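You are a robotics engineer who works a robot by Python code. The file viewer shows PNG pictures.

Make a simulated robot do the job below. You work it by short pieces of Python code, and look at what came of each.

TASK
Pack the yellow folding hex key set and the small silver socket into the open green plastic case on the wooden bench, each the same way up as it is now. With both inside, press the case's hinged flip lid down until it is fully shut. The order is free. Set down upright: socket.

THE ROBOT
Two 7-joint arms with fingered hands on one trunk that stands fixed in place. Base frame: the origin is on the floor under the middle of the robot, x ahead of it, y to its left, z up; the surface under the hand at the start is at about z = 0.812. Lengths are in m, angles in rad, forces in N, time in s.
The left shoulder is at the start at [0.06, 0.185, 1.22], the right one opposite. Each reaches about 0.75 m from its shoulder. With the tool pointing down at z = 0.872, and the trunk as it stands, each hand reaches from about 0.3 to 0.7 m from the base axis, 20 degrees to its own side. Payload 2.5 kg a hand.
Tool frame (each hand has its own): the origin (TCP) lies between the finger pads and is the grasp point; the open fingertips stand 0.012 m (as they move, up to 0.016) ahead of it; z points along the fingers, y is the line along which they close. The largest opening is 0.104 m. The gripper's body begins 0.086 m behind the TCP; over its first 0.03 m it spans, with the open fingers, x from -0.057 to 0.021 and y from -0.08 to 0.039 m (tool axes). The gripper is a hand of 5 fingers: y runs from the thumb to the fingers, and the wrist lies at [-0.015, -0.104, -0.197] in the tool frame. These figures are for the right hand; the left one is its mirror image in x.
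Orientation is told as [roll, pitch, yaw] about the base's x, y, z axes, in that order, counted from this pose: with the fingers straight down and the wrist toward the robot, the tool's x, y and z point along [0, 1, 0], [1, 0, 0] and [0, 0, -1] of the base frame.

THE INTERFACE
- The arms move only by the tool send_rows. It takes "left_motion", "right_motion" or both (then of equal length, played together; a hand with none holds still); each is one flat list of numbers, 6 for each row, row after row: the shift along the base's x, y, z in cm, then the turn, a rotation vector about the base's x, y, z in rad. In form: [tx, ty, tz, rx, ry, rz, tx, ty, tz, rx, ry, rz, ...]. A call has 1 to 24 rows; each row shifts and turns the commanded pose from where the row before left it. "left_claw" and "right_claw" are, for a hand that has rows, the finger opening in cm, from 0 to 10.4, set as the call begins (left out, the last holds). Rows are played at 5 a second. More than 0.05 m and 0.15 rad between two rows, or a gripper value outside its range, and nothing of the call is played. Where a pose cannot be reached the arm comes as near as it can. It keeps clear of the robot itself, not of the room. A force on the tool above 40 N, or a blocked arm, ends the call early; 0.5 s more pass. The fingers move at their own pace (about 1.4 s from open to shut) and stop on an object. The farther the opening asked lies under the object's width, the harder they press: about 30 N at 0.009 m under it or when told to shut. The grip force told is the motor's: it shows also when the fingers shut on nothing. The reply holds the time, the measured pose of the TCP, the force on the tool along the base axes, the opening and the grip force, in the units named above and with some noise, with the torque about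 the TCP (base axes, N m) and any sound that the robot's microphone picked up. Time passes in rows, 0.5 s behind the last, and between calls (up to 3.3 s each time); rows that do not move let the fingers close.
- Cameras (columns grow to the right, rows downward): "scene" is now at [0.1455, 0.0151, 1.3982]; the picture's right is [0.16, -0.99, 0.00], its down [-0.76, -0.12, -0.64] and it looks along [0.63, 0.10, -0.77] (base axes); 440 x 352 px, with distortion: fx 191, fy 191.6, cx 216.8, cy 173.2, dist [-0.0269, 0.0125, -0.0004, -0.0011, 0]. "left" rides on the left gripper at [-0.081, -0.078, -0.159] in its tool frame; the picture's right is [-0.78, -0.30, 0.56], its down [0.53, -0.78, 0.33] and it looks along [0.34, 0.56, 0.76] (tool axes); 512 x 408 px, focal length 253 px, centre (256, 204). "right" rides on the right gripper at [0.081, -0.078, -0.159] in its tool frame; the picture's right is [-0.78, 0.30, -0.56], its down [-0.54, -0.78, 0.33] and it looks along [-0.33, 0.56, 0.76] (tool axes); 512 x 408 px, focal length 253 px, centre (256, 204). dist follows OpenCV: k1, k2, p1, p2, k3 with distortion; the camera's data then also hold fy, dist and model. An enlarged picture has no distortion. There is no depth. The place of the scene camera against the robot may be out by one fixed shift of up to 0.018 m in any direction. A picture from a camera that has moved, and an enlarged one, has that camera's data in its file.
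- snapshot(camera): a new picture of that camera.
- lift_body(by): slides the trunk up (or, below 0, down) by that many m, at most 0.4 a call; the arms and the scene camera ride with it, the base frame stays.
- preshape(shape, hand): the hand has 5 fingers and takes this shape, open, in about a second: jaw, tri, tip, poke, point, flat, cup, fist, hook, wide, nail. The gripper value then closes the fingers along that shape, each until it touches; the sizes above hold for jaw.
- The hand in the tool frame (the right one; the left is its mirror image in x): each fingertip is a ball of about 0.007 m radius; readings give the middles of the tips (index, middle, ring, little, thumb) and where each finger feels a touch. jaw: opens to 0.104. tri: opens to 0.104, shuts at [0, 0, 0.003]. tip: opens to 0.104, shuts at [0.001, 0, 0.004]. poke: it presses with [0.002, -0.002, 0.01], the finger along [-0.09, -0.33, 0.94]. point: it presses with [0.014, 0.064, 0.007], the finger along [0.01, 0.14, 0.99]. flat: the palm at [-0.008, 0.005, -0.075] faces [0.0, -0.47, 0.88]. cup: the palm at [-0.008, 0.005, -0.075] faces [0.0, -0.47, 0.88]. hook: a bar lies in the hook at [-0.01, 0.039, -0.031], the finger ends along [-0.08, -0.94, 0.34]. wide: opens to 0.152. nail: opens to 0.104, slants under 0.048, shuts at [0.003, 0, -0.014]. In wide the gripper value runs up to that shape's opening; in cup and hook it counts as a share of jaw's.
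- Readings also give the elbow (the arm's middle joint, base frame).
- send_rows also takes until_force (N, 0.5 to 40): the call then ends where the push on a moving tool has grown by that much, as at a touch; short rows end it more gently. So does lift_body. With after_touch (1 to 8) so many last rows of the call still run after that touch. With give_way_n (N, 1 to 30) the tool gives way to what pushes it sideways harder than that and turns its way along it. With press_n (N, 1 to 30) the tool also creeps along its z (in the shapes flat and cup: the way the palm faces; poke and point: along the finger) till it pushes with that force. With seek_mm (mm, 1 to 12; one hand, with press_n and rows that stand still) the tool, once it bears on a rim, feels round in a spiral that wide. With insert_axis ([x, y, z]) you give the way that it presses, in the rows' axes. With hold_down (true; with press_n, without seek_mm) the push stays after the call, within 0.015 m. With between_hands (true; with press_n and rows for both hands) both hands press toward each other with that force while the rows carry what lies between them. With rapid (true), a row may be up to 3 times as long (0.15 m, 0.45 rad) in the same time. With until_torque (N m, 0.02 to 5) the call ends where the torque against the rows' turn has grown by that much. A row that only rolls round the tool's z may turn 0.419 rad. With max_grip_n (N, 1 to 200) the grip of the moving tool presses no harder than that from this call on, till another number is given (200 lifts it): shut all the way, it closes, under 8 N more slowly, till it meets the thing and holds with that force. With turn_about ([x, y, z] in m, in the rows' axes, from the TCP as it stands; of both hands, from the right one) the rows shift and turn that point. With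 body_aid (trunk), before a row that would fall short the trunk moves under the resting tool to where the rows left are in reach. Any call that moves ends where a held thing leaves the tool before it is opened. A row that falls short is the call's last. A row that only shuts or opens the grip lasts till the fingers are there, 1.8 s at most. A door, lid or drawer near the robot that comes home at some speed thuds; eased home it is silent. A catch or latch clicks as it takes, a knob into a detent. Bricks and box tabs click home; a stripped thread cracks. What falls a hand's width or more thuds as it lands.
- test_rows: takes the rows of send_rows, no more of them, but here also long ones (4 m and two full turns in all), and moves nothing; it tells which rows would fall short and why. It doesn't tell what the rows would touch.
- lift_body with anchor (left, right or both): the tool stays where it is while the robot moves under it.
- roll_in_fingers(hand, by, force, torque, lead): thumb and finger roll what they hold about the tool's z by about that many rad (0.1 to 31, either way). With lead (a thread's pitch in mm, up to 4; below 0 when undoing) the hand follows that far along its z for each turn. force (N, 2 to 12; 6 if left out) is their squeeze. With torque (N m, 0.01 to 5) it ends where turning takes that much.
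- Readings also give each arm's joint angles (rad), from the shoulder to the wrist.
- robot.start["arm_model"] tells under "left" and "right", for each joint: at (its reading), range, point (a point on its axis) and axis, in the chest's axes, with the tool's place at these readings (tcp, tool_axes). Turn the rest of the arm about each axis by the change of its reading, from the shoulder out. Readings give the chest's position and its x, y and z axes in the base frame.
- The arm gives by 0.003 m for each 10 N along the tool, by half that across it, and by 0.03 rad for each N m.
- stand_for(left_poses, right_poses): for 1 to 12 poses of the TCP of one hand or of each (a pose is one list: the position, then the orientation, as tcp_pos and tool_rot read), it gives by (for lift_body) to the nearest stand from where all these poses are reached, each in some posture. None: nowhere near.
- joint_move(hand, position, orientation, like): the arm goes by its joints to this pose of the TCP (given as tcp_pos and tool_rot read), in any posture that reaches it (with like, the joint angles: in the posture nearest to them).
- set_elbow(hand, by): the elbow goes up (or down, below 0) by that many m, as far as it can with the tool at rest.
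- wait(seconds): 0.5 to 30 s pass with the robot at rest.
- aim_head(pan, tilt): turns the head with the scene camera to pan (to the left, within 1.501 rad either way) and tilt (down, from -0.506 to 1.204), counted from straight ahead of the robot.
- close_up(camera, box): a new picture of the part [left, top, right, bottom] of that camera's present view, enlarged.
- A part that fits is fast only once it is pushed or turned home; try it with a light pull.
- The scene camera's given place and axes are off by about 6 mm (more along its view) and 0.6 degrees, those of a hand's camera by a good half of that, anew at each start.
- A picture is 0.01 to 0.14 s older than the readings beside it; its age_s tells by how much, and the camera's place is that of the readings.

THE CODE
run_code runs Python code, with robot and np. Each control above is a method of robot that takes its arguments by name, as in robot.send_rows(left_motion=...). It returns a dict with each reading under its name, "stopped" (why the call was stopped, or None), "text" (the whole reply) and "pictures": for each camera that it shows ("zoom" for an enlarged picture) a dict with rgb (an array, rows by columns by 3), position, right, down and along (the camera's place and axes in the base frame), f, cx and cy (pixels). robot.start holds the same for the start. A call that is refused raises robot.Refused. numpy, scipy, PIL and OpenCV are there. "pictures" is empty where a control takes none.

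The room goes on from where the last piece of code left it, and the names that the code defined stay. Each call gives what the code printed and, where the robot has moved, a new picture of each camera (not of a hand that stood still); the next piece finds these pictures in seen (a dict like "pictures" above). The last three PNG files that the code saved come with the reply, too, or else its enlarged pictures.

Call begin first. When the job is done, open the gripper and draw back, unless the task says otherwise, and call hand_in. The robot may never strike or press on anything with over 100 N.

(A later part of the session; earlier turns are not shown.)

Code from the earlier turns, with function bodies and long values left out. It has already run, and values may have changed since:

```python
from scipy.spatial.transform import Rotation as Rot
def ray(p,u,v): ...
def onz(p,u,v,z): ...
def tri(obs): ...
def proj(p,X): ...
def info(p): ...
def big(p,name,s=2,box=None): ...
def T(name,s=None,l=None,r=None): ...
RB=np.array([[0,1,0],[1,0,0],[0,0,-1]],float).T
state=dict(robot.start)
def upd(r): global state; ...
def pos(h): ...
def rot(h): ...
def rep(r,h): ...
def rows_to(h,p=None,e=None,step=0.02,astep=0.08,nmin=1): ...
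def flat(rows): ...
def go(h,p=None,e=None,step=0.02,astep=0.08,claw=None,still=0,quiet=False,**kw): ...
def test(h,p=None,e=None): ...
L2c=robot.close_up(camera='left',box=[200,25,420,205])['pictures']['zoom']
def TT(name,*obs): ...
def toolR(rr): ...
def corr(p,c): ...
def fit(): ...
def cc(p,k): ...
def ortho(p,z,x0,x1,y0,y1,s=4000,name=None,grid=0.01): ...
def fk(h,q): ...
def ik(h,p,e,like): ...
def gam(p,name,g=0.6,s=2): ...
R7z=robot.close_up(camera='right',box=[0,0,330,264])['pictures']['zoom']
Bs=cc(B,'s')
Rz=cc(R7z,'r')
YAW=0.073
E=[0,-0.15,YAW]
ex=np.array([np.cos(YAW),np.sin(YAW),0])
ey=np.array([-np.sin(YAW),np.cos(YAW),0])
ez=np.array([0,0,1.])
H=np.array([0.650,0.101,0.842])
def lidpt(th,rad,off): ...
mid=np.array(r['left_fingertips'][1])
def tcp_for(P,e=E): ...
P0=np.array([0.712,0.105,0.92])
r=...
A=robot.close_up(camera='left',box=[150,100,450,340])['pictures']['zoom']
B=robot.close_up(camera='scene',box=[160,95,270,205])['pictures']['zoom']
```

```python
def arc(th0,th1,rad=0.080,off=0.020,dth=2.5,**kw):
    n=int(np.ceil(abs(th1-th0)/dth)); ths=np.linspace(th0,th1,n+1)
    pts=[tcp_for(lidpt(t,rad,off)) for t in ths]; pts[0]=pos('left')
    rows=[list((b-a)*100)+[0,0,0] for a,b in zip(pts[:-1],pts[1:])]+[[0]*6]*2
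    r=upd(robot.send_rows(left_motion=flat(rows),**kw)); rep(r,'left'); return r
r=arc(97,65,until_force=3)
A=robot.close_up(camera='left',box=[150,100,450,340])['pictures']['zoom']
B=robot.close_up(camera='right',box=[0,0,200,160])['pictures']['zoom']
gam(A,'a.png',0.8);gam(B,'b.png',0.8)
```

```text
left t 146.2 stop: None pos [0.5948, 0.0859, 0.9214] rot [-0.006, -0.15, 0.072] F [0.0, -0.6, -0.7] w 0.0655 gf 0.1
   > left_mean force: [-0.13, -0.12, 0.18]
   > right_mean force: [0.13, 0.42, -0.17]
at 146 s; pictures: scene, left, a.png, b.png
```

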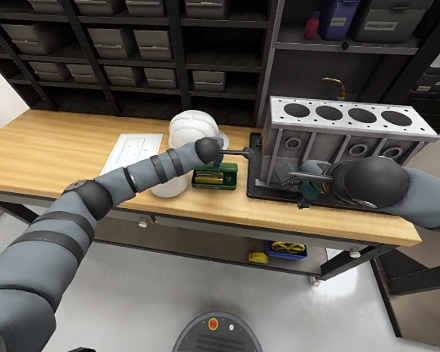

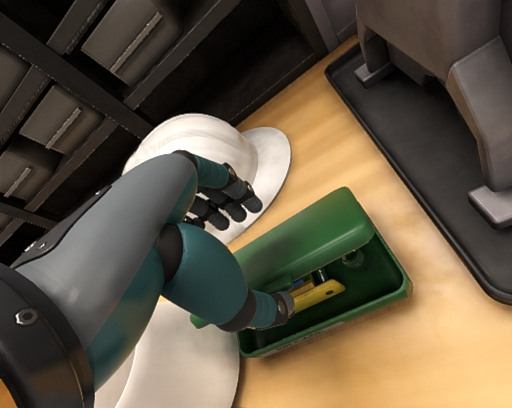

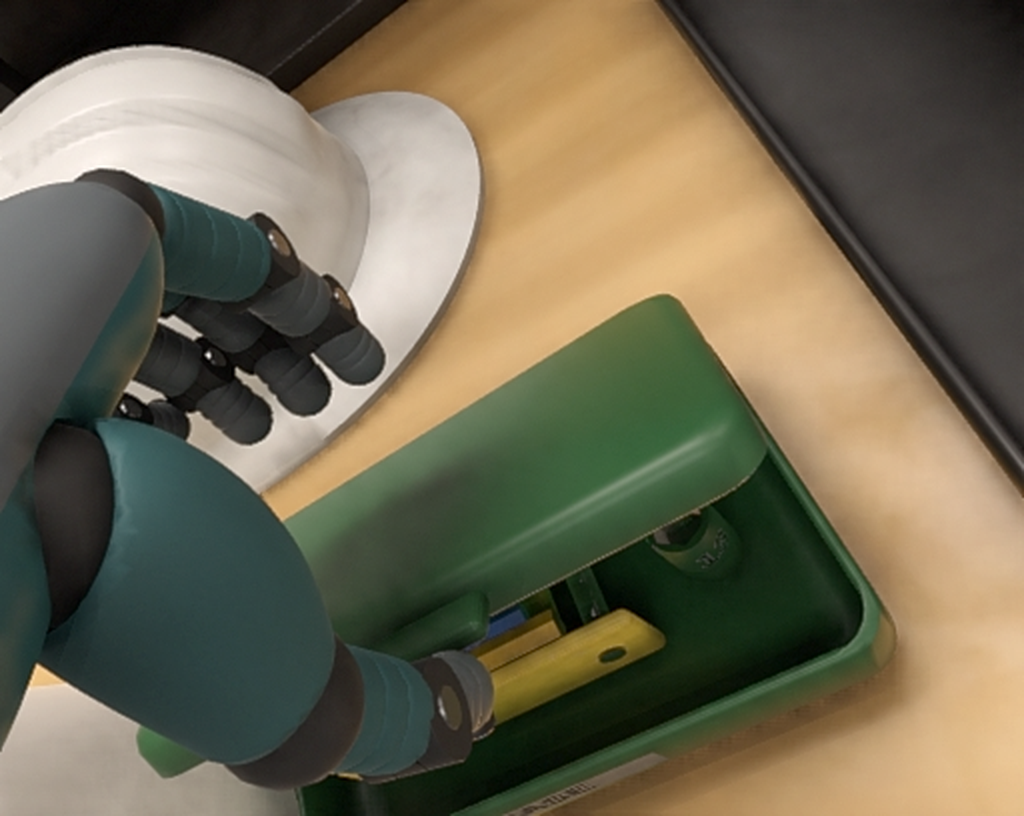

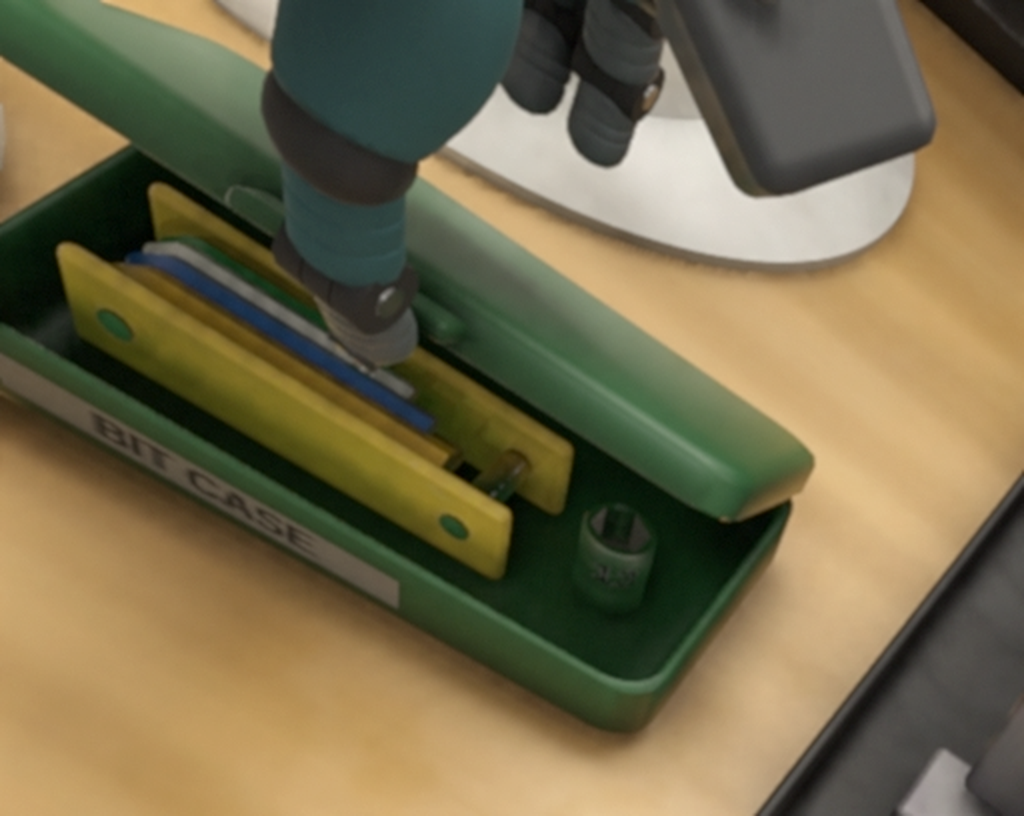

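```python
def about_hinge(phi,n):
    rv=list(-phi/n*ey)
    r=upd(robot.send_rows(left_motion=flat([[0,0,0]+rv]*n+[[0]*6]*2),turn_about=[float(x) for x in H-pos('left')],until_force=3)); rep(r,'left')
    print('thumb',np.round(pos('left')+toolR(rot('left'))@np.array(r['left_fingertips'][4]),4),r['left_elbow']); return r
r=about_hinge(0.28,10)
A=robot.close_up(camera='left',box=[150,130,450,370])['pictures']['zoom']
B=robot.close_up(camera='right',box=[0,0,200,160])['pictures']['zoom']
gam(A,'a.png',0.8);gam(B,'b.png',0.8)
```

```text
left t 149.4 stop: None pos [0.5753, 0.0839, 0.9022] rot [0.001, -0.432, 0.072] F [-0.3, 0.1, -0.1] w 0.0655 gf 0.1
   > left_mean force: [-0.01, 0.24, 0.0]
   > right_mean force: [0.19, 0.12, -0.13]
   > heard: thud
thumb [0.5396 0.0809 0.8831] [0.2597, 0.2991, 1.0744]
at 149 s; pictures: scene, left, a.png, b.png
```

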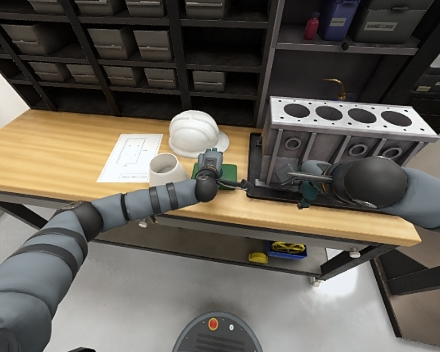

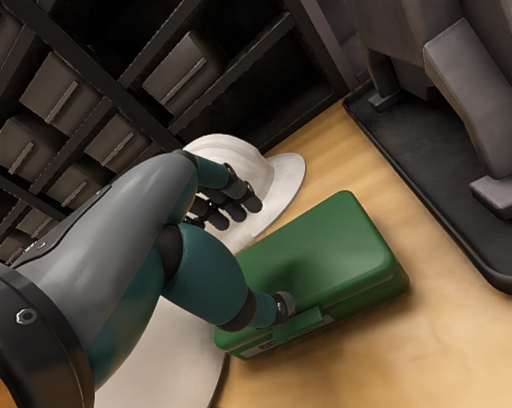

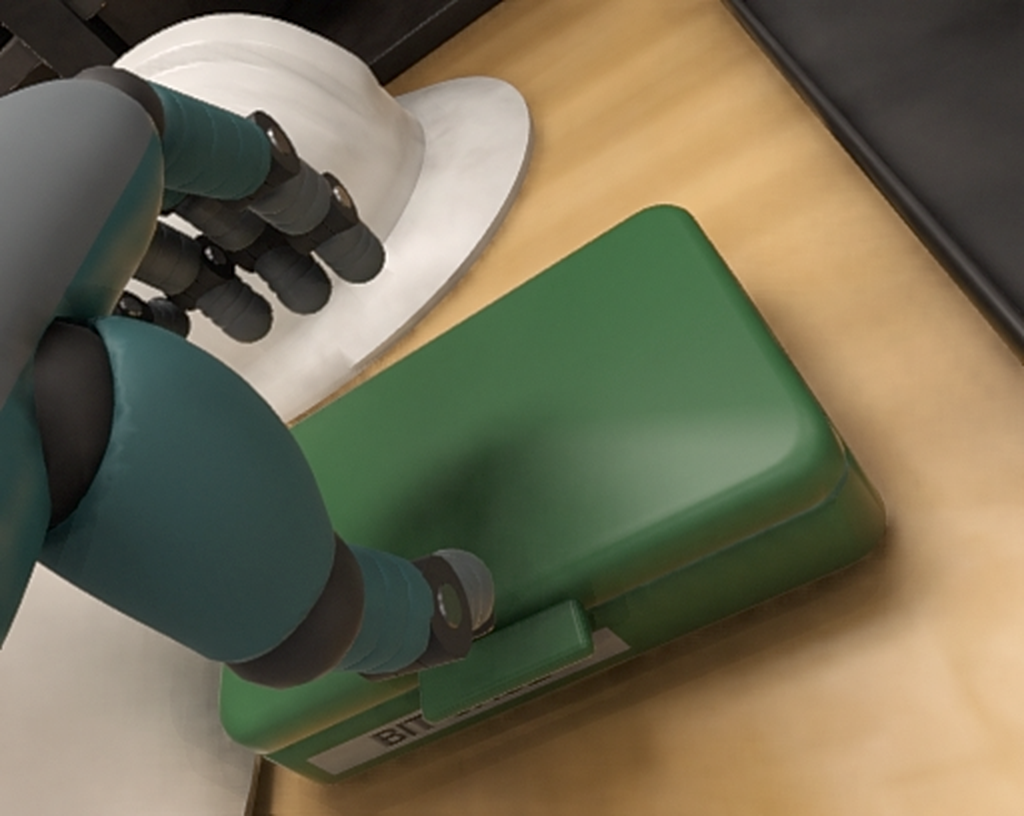

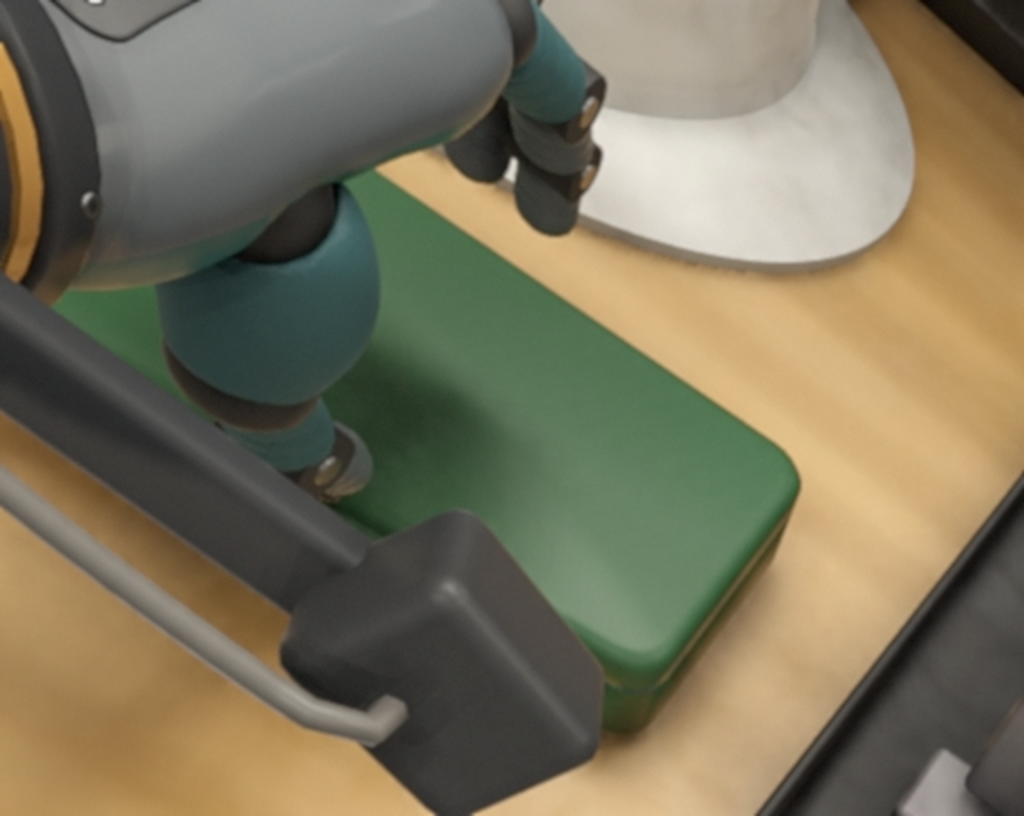

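```python
r=go('left',[0.50,0.12,0.93],[0,-0.6,0.073],step=0.012)
test('left',[0.475,0.14,0.865],[0,-0.9,0.073])
A=robot.snapshot(camera='left')['pictures']['left']
B=robot.close_up(camera='right',box=[0,0,200,160])['pictures']['zoom']
S=robot.close_up(camera='scene',box=[180,150,250,206])['pictures']['zoom']
gam(A,'a.png',0.8);gam(B,'b.png',0.7);gam(S,'c.png',0.7)
```

```text
left t 151.5 stop: None pos [0.5005, 0.1195, 0.9308] rot [-0.007, -0.601, 0.074] F [0.2, 0.1, 0.3] w 0.0655 gf 0.1
every row is in reach
left fingertips at the last pose, as now bent (base frame): [[0.502, 0.136, 0.892], [0.501, 0.153, 0.893], [0.497, 0.169, 0.896], [0.489, 0.184, 0.905], [0.451, 0.139, 0.83]]
at 151 s; pictures: scene, left, a.png, b.png, c.png
```

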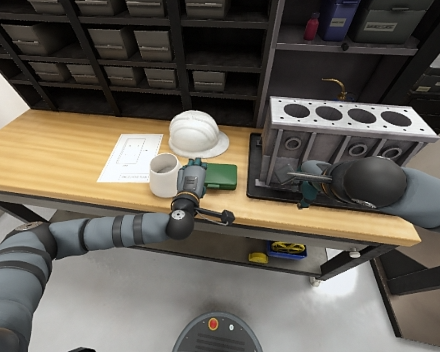

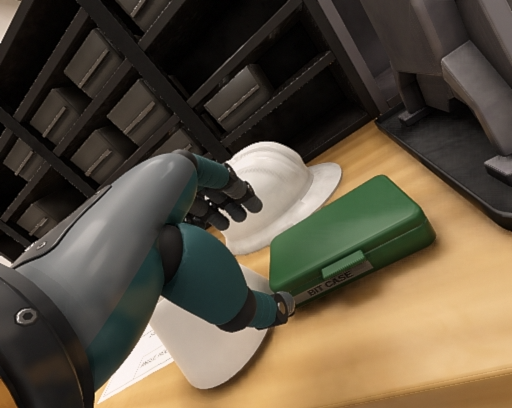

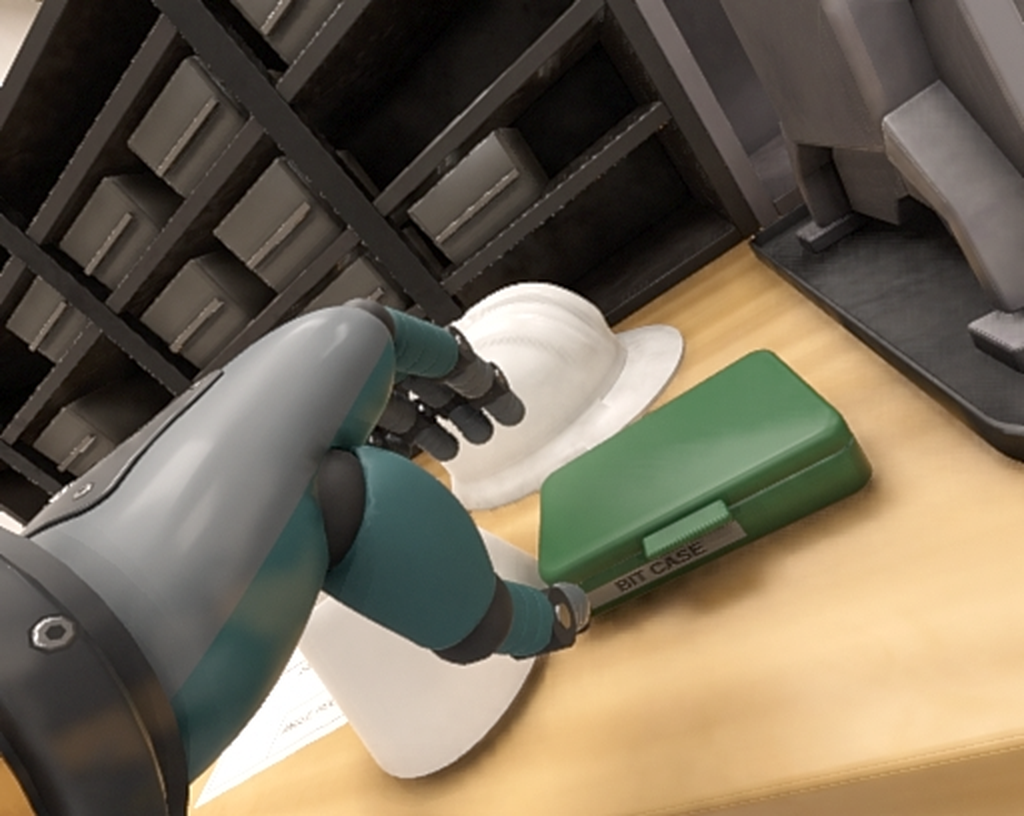

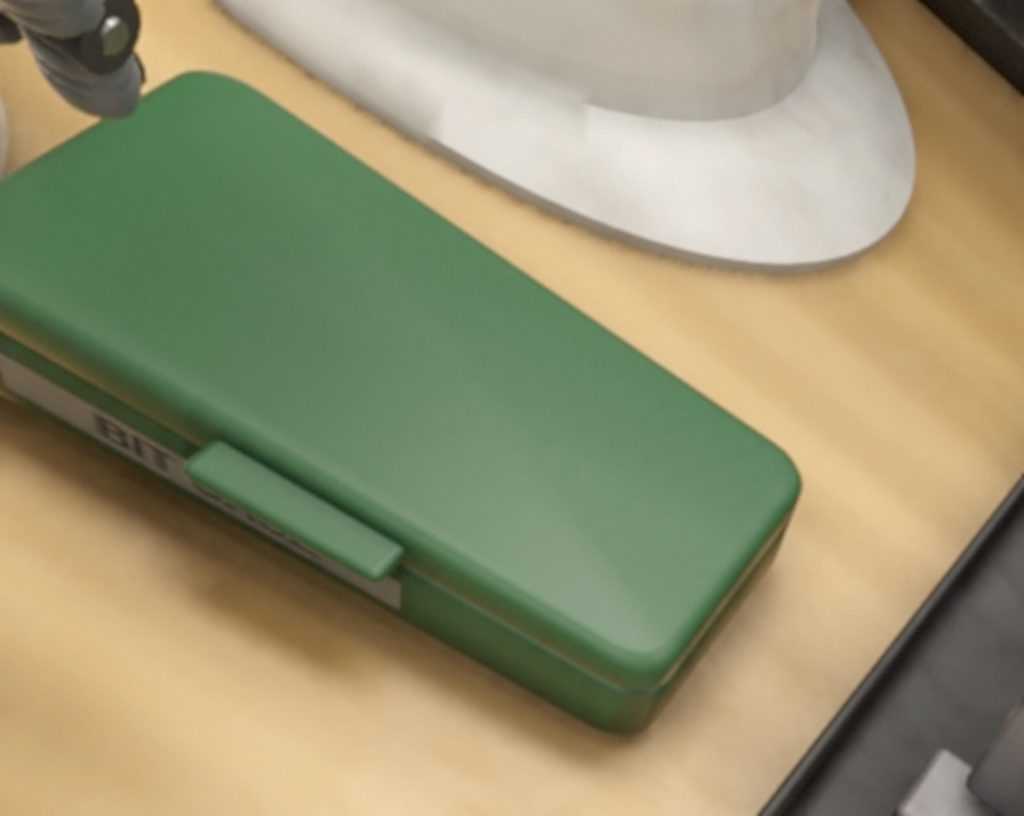

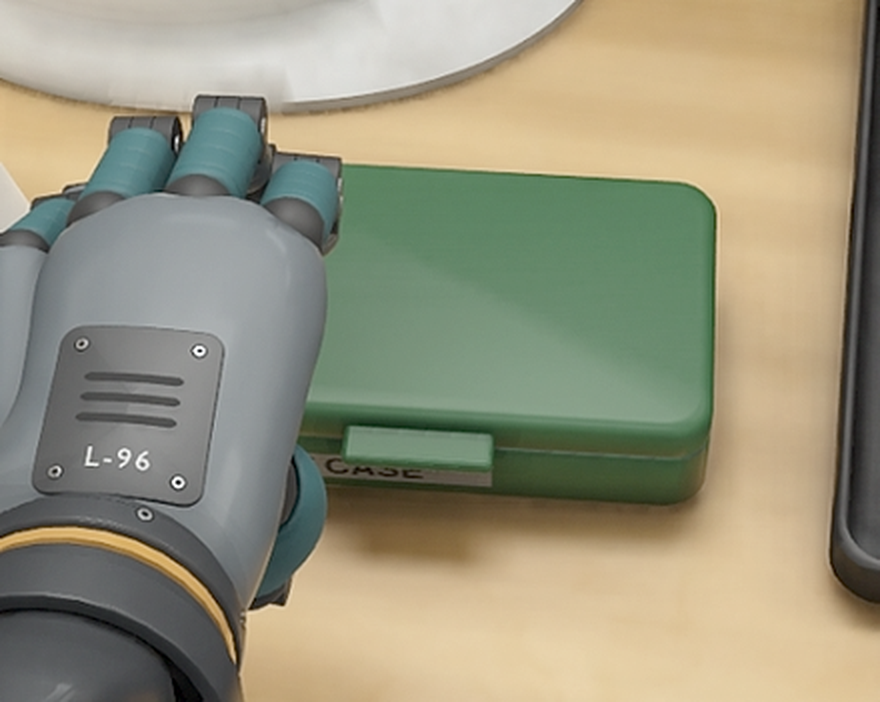

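```python
Az=robot.close_up(camera='left',box=[300,210,440,310])['pictures']['zoom']
gam(Az,'a.png',0.7)
Al=cc(A,'l');Br=cc(B,'r');Ss=cc(S,'s')
TT('tab front R top',(Al,730,514),(Br,379,574),(Ss,491,464))
TT('tab front L top',(Al,645,554),(Br,188,466),(Ss,344,457))
TT('label R bot',(Al,747,535),(Br,401,609),(Ss,492,486))
ortho(Br,0.846,0.52,0.67,-0.01,0.16,s=5000,name='b.png');
ortho(Al,0.846,0.52,0.67,-0.01,0.19,s=5000,name='c.png');
```

```text
tab front R top [0.54   0.0718 0.8479] [0.0026, 0.0016, 0.0014]
tab front L top [0.5363 0.1145 0.8485] [0.0013, 0.001, 0.0007]
label R bot [0.5499 0.0729 0.8226] [0.0021, 0.0012, 0.0014]
at 151 s; pictures: a.png, b.png, c.png
```

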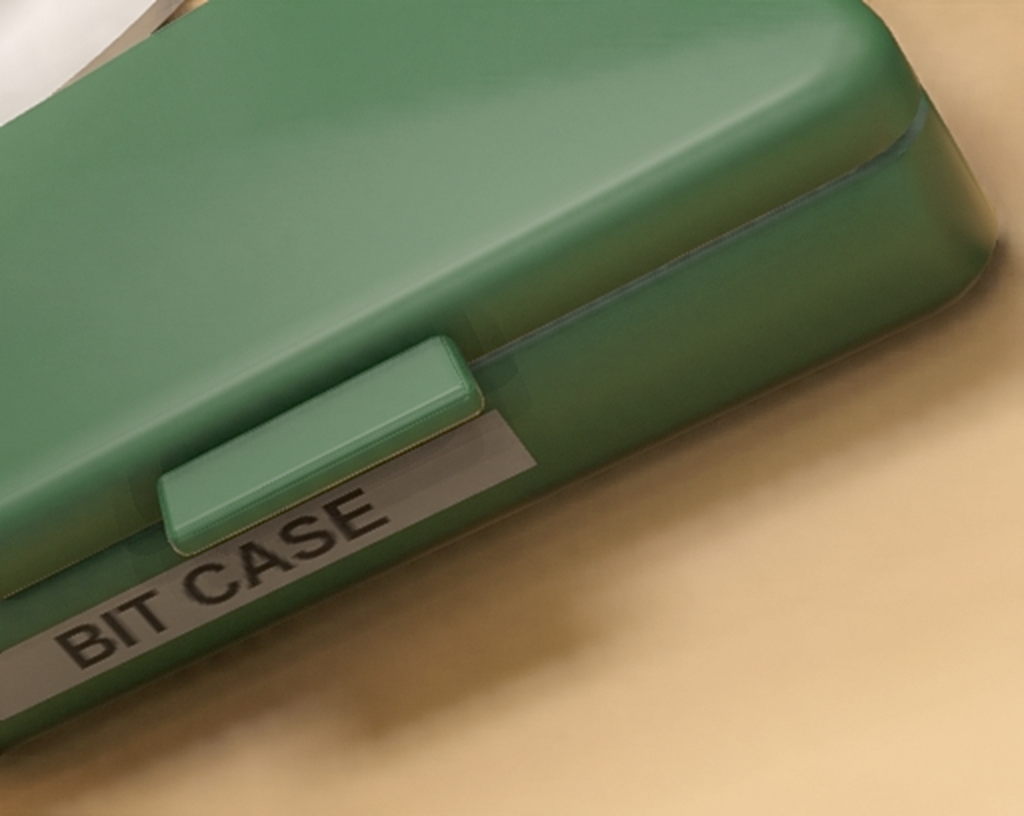

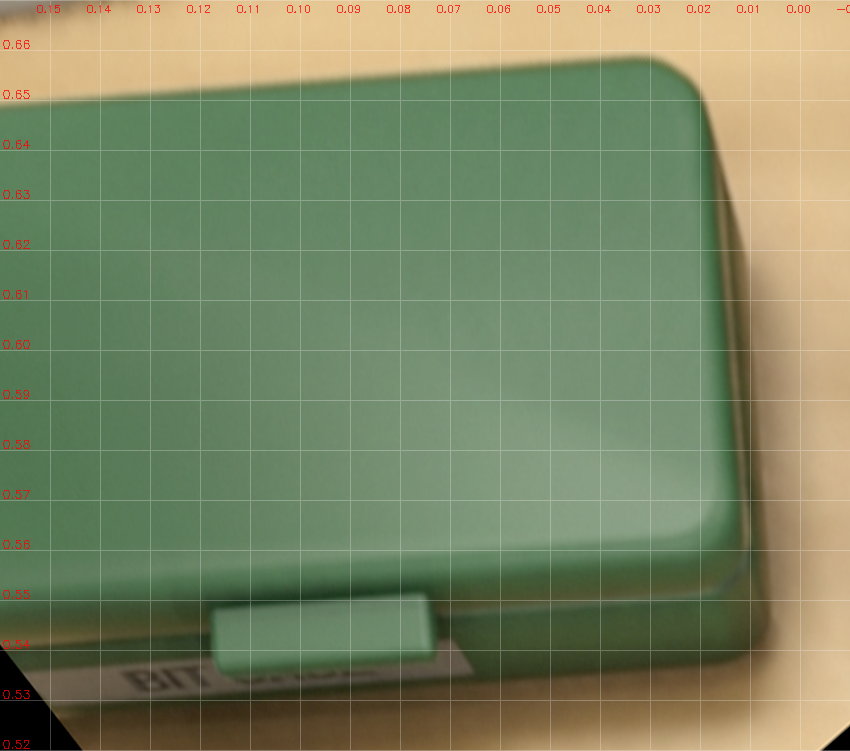

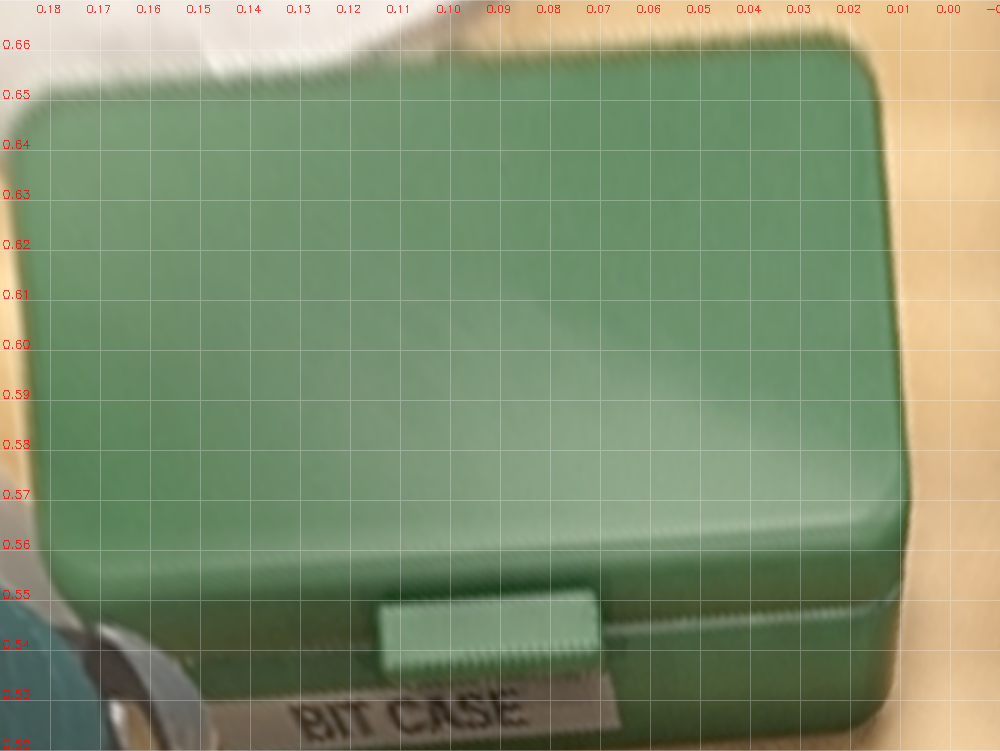

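```python
E2=[0,-0.9,YAW]
thumb=np.array(state['left_fingertips'][4])
def tcp_th(P,e=E2): return np.array(P)-Rot.from_euler('xyz',e).as_matrix()@RB@thumb
test('left',tcp_th([0.5385,0.093,0.829]),E2)
r=go('left',tcp_th([0.505,0.091,0.87]),E2,step=0.012,astep=0.05)
r=go('left',tcp_th([0.515,0.092,0.829]),E2,step=0.005,until_force=2.5)
if not r['stopped']:
    r=go('left',tcp_th([0.5375,0.093,0.829]),E2,step=0.002,until_force=1.8,still=2)
print('thumb',np.round(pos('left')+toolR(rot('left'))@np.array(r['left_fingertips'][4]),4),r['left_elbow'])
A=robot.close_up(camera='left',box=[230,210,430,370])['pictures']['zoom']
B=robot.close_up(camera='right',box=[0,60,150,180])['pictures']['zoom']
gam(A,'a.png',0.7);gam(B,'b.png',0.7)
```

```text
every row is in reach
left fingertips at the last pose, as now bent (base frame): [[0.589, 0.091, 0.889], [0.588, 0.108, 0.89], [0.584, 0.124, 0.893], [0.575, 0.139, 0.902], [0.538, 0.094, 0.827]]
left t 153.2 stop: None pos [0.5279, 0.0937, 0.9023] rot [0.006, -0.891, 0.065] F [-0.2, 0.0, 0.6] w 0.0655 gf 0.1
left t 155.3 stop: None pos [0.5358, 0.0931, 0.8625] rot [-0.003, -0.909, 0.081] F [-0.8, -0.4, -0.5] w 0.0655 gf 0.1
left t 158.5 stop: None pos [0.5629, 0.0962, 0.8621] rot [-0.002, -0.9, 0.071] F [-0.1, -0.4, -0.2] w 0.0655 gf 0.0
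   > left_mean force: [0.08, -0.08, 0.23]
   > right_mean force: [0.25, -0.05, 0.1]
thumb [0.5397 0.0941 0.8289] [0.2166, 0.2869, 1.0234]
at 159 s; pictures: scene, left, a.png, b.png
```

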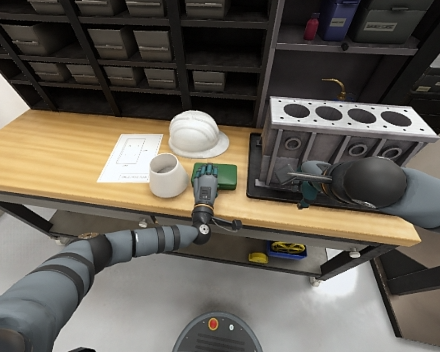

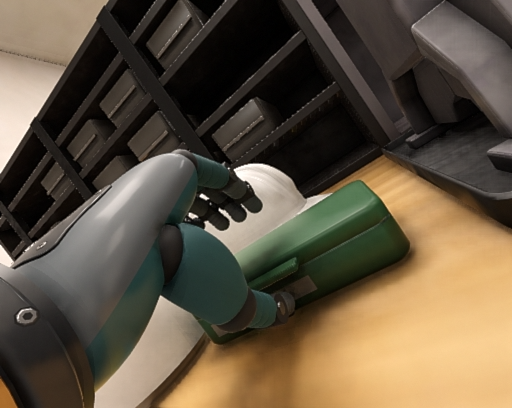

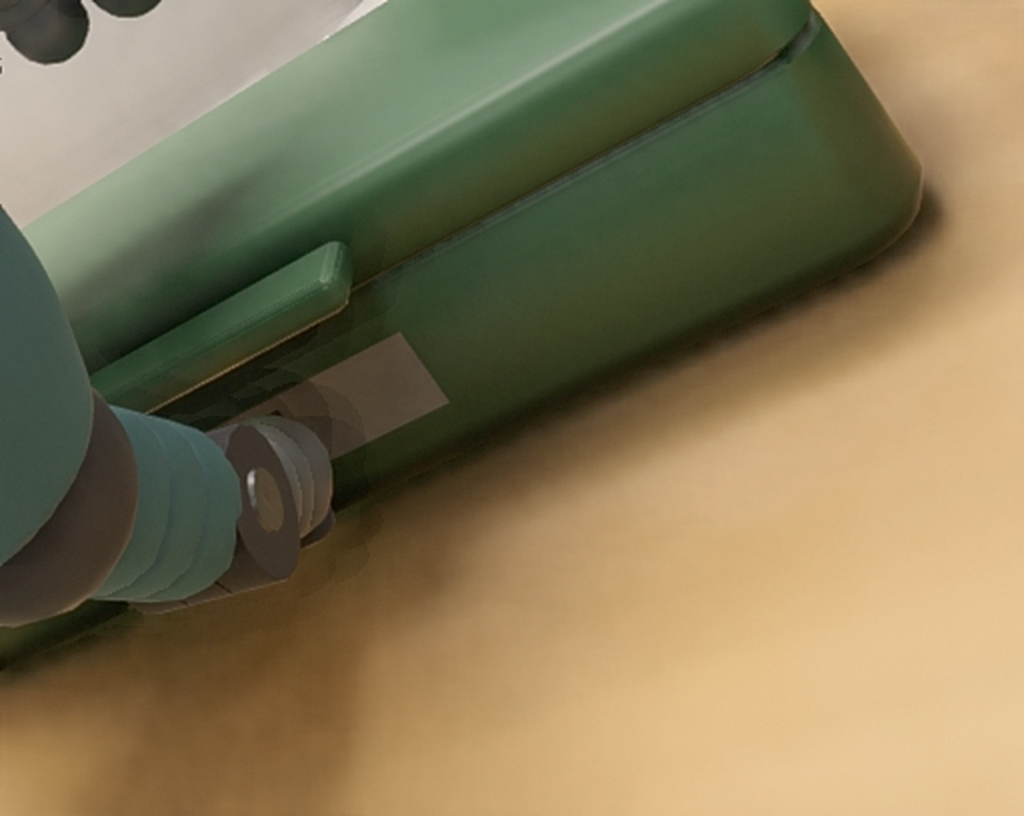

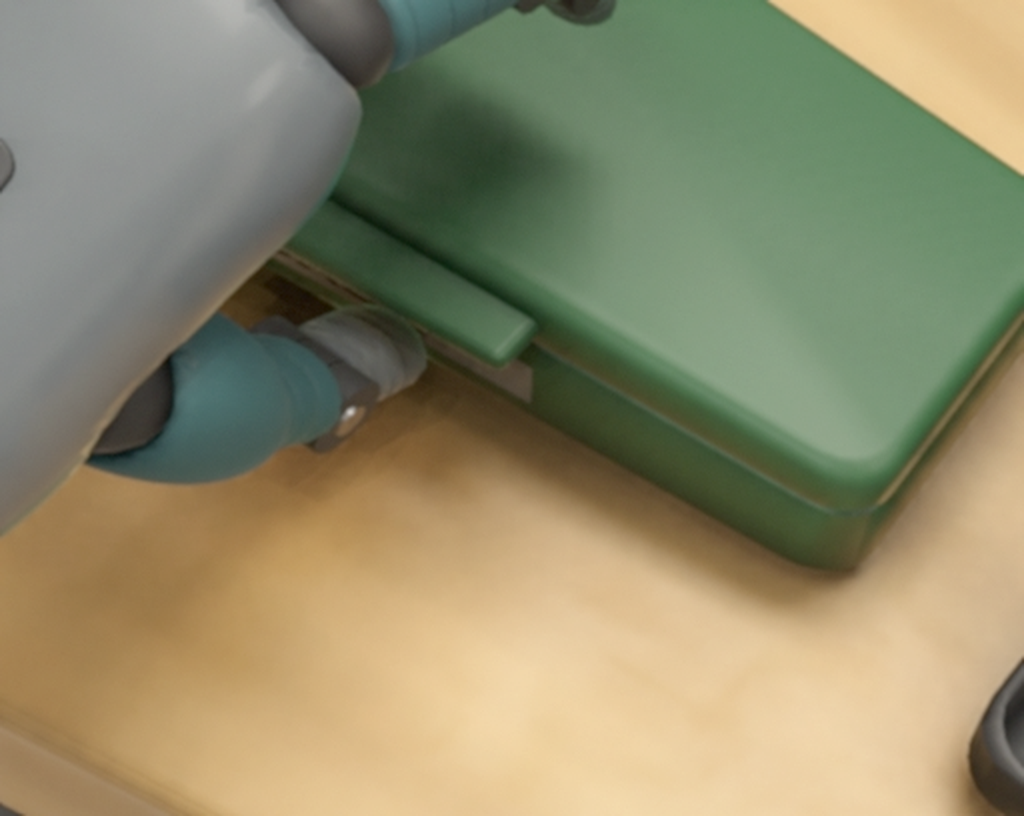

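```python
r=upd(robot.send_rows(left_motion=[0,0,0.1,0,0,0]*10+[0]*12,until_force=1.8)); rep(r,'left')
print('thumb',np.round(pos('left')+toolR(rot('left'))@np.array(r['left_fingertips'][4]),4))
A=robot.close_up(camera='left',box=[230,190,430,350])['pictures']['zoom']
B=robot.close_up(camera='right',box=[0,60,150,180])['pictures']['zoom']
gam(A,'a.png',0.7);gam(B,'b.png',0.7)
```

```text
left t 161.1 stop: None pos [0.5624, 0.0961, 0.8716] rot [-0.002, -0.9, 0.071] F [-1.0, 0.1, 0.4] w 0.0655 gf 0.1
   > left_mean force: [-0.08, -0.41, -0.32]
   > right_mean force: [0.03, 0.34, -0.44]
thumb [0.5392 0.094  0.8384]
at 161 s; pictures: scene, left, a.png, b.png
```

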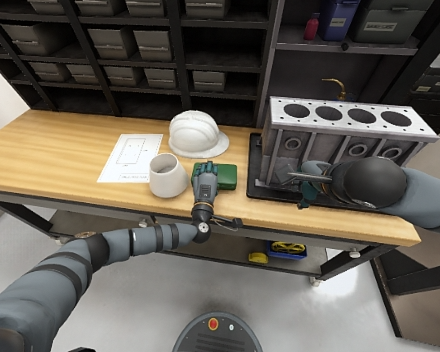

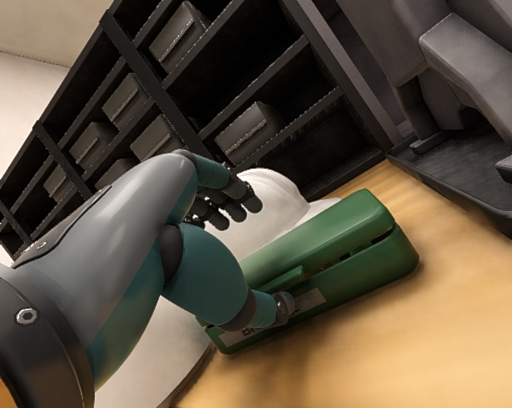

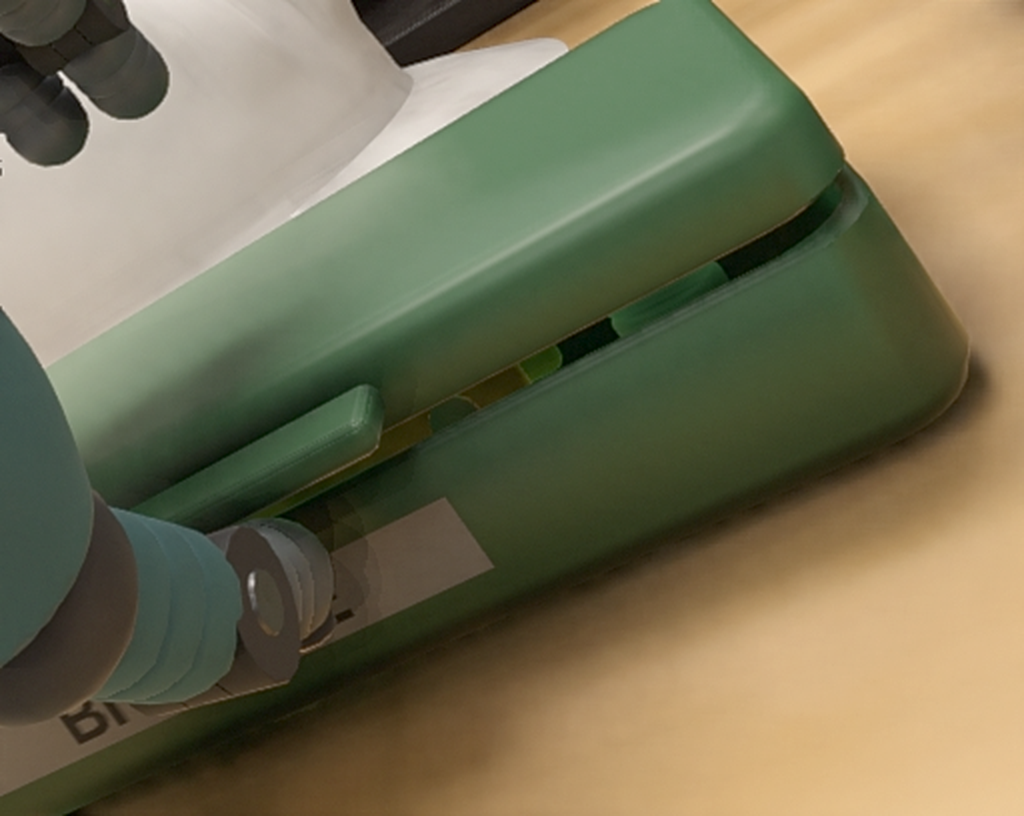

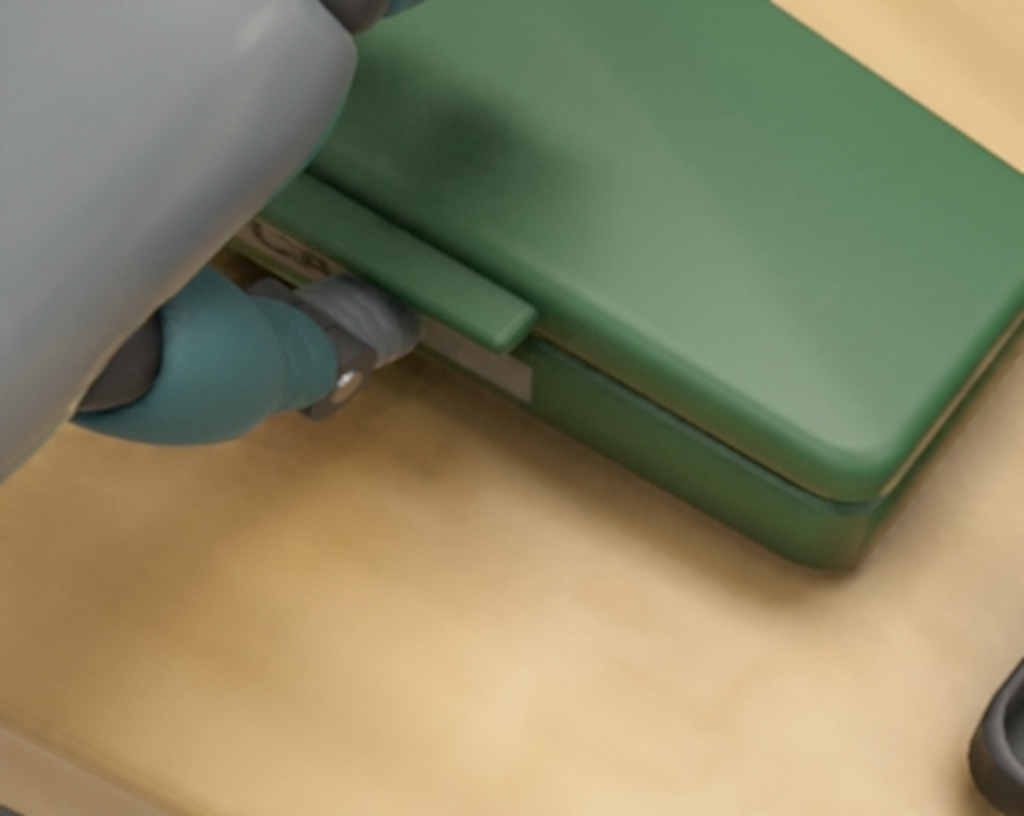

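```python
up=[[0.005+0.006*i,0,0.2,0,0,0] for i in range(11)]
r=upd(robot.send_rows(left_motion=flat(up+[[0]*6]*2),until_force=2.5)); rep(r,'left')
print('thumb',np.round(pos('left')+toolR(rot('left'))@np.array(r['left_fingertips'][4]),4))
A=robot.close_up(camera='left',box=[270,190,430,318])['pictures']['zoom']
gam(A,'a.png',0.55)
print(proj(cc(A,'l'),[0.598,0.041,0.8435])*2,proj(cc(A,'l'),[0.598,0.041,0.8155])*2)
```

```text
left t 163.9 stop: None pos [0.5654, 0.0963, 0.8937] rot [-0.002, -0.9, 0.071] F [-0.6, -0.2, 0.2] w 0.0655 gf 0.1
   > left_mean force: [-0.38, 0.46, 0.24]
   > right_mean force: [0.57, -0.12, -0.03]
thumb [0.5422 0.0942 0.8605]
[584.78083513 398.23428842] [710.11344565 578.72897616]
at 164 s; pictures: scene, left, a.png
```

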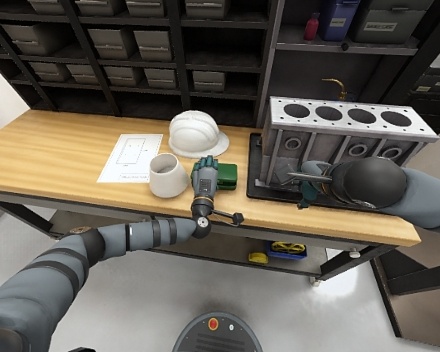

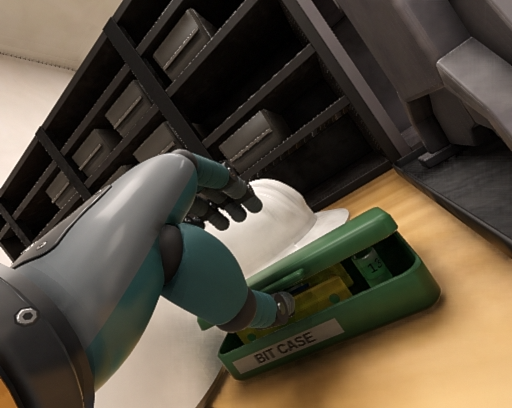

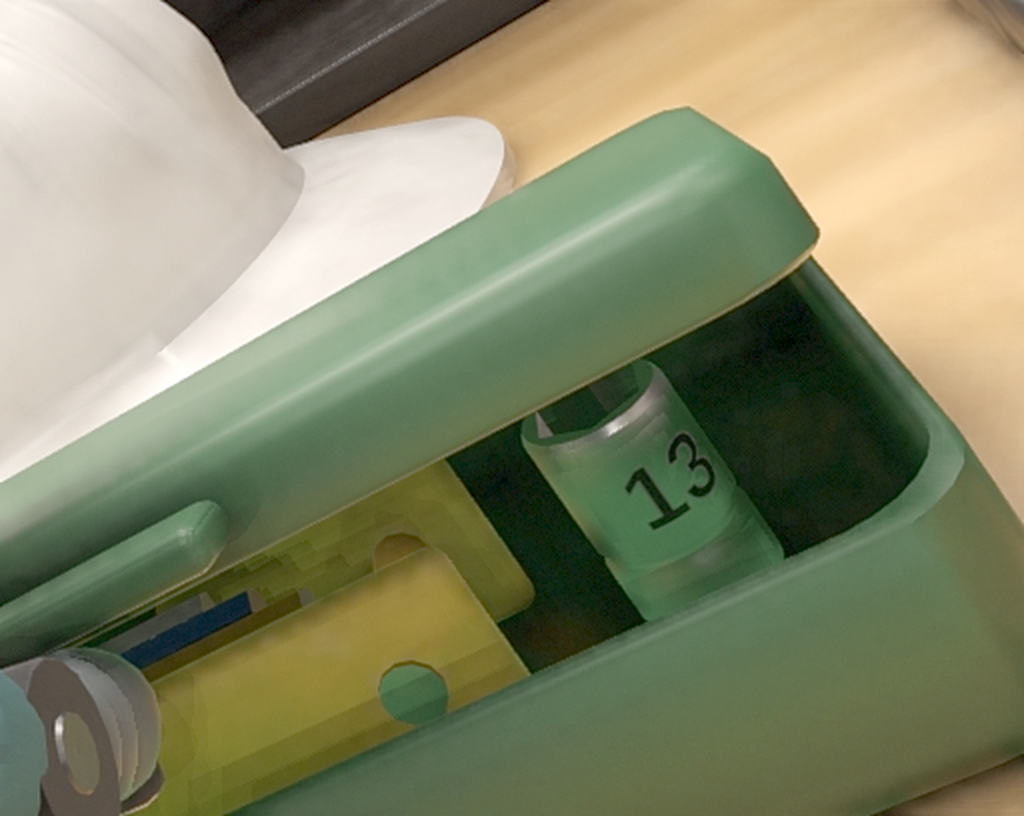

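```python
dn=[[-a[0],0,-0.2,0,0,0] for a in up[::-1]]+[[0,0,-0.1,0,0,0]]*9
r=upd(robot.send_rows(left_motion=flat(dn+[[0]*6]),until_force=2.5)); rep(r,'left')
print('thumb',np.round(pos('left')+toolR(rot('left'))@np.array(r['left_fingertips'][4]),4))
r=upd(robot.send_rows(left_motion=[-0.5,0,0,0,0,0]*6,until_force=2.5)); rep(r,'left')
r=go('left',pos('left')+[0,0,0.07],E2,step=0.012)
r=go('left',[0.55,0.095,0.94],[0,-0.2,YAW],step=0.012)
r=upd(robot.preshape(shape='poke',hand='left')); print(r['left_fingertips'])
```

```text
left t 168.3 stop: None pos [0.5631, 0.0965, 0.8622] rot [-0.002, -0.9, 0.071] F [0.8, -0.5, -0.4] w 0.0655 gf 0.0
   > heard: thud
thumb [0.5399 0.0944 0.829 ]
left t 169.9 stop: None pos [0.5322, 0.0966, 0.8629] rot [-0.002, -0.9, 0.071] F [0.3, -0.6, -0.2] w 0.0655 gf 0.2
left t 171.6 stop: None pos [0.5325, 0.096, 0.9339] rot [-0.001, -0.897, 0.07] F [-0.1, -0.3, -0.4] w 0.0655 gf 0.0
left t 173.7 stop: None pos [0.5491, 0.0953, 0.9393] rot [0.006, -0.203, 0.069] F [0.8, 0.3, -0.2] w 0.0655 gf 0.0
[[-0.0018, 0.006, 0.005], [0.0096, -0.0032, -0.0445], [0.0245, -0.0065, -0.0502], [0.0393, -0.0094, -0.0566], [-0.01, 0.001, -0.0387]]
at 175 s; pictures: scene, left
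```

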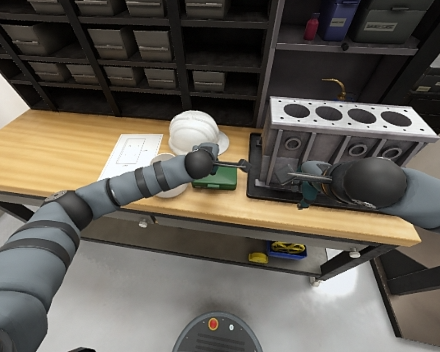

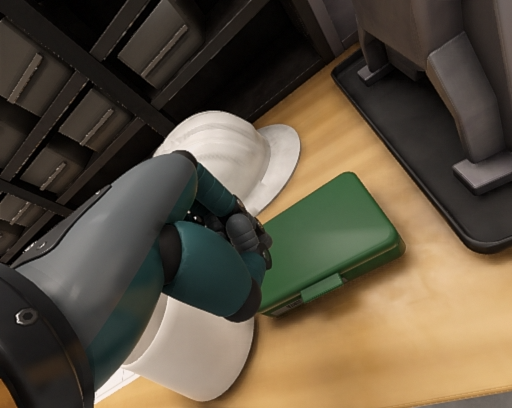

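```python
E3=[0,-0.3,YAW]
tipp=np.array([-0.002,0.003,0.010])
def tcp_p(P): return np.array(P)-Rot.from_euler('xyz',E3).as_matrix()@RB@tipp
r=go('left',tcp_p([0.570,0.096,0.868]),E3,step=0.008,until_force=3)
r=upd(robot.send_rows(left_motion=[0,0,-0.12,0,0,0]*20,until_force=3)); rep(r,'left')
z_touch=pos('left')[2]
r=upd(robot.send_rows(left_motion=[0,0,-0.06,0,0,0]*14,until_force=8)); rep(r,'left'); print(r['left_fingertips'][0])
r=upd(robot.wait(seconds=1.0)); rep(r,'left')
A=robot.close_up(camera='left',box=[240,170,440,330])['pictures']['zoom']
B=robot.close_up(camera='right',box=[0,40,170,176])['pictures']['zoom']
gam(A,'a.png',0.7);gam(B,'b.png',0.7)
```

```text
left t 178.4 stop: None pos [0.564, 0.0976, 0.8777] rot [-0.003, -0.295, 0.073] F [1.1, -0.4, 0.2] w 0.0002 gf 0.0
left t 181.8 stop: stopped in row 14 (left hand): the force on the tool changed by as much as was asked; the commanded pose now lies on the row's line, as far along as the tool got pos [0.5644, 0.0979, 0.8629] rot [-0.003, -0.295, 0.073] F [0.6, 0.7, 1.3] w 0.0002 gf 0.0
   > left_touch: [[-0.0039, 0.0036, 0.0119], -, -, -, -]
left t 184.2 stop: stopped in row 10 (left hand): the force on the tool changed by as much as was asked; the commanded pose now lies on the row's line, as far along as the tool got pos [0.5647, 0.098, 0.8634] rot [-0.004, -0.301, 0.071] F [-1.4, 0.0, 2.0] w 0.0002 gf 0.1
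   > left_touch: [[-0.0041, 0.0042, 0.0109], -, -, -, -]
[-0.0018, 0.002, 0.0042]
left t 185.2 stop: None pos [0.5649, 0.0978, 0.8634] rot [-0.004, -0.301, 0.071] F [-0.4, 0.0, 2.1] w 0.0002 gf 0.0
   > left_mean force: [-0.57, 0.51, 2.16]
   > left_touch: [[-0.0052, 0.0043, 0.0111], -, -, -, -]
   > right_mean force: [0.05, 0.04, 0.21]
at 185 s; pictures: scene, left, a.png, b.png
```

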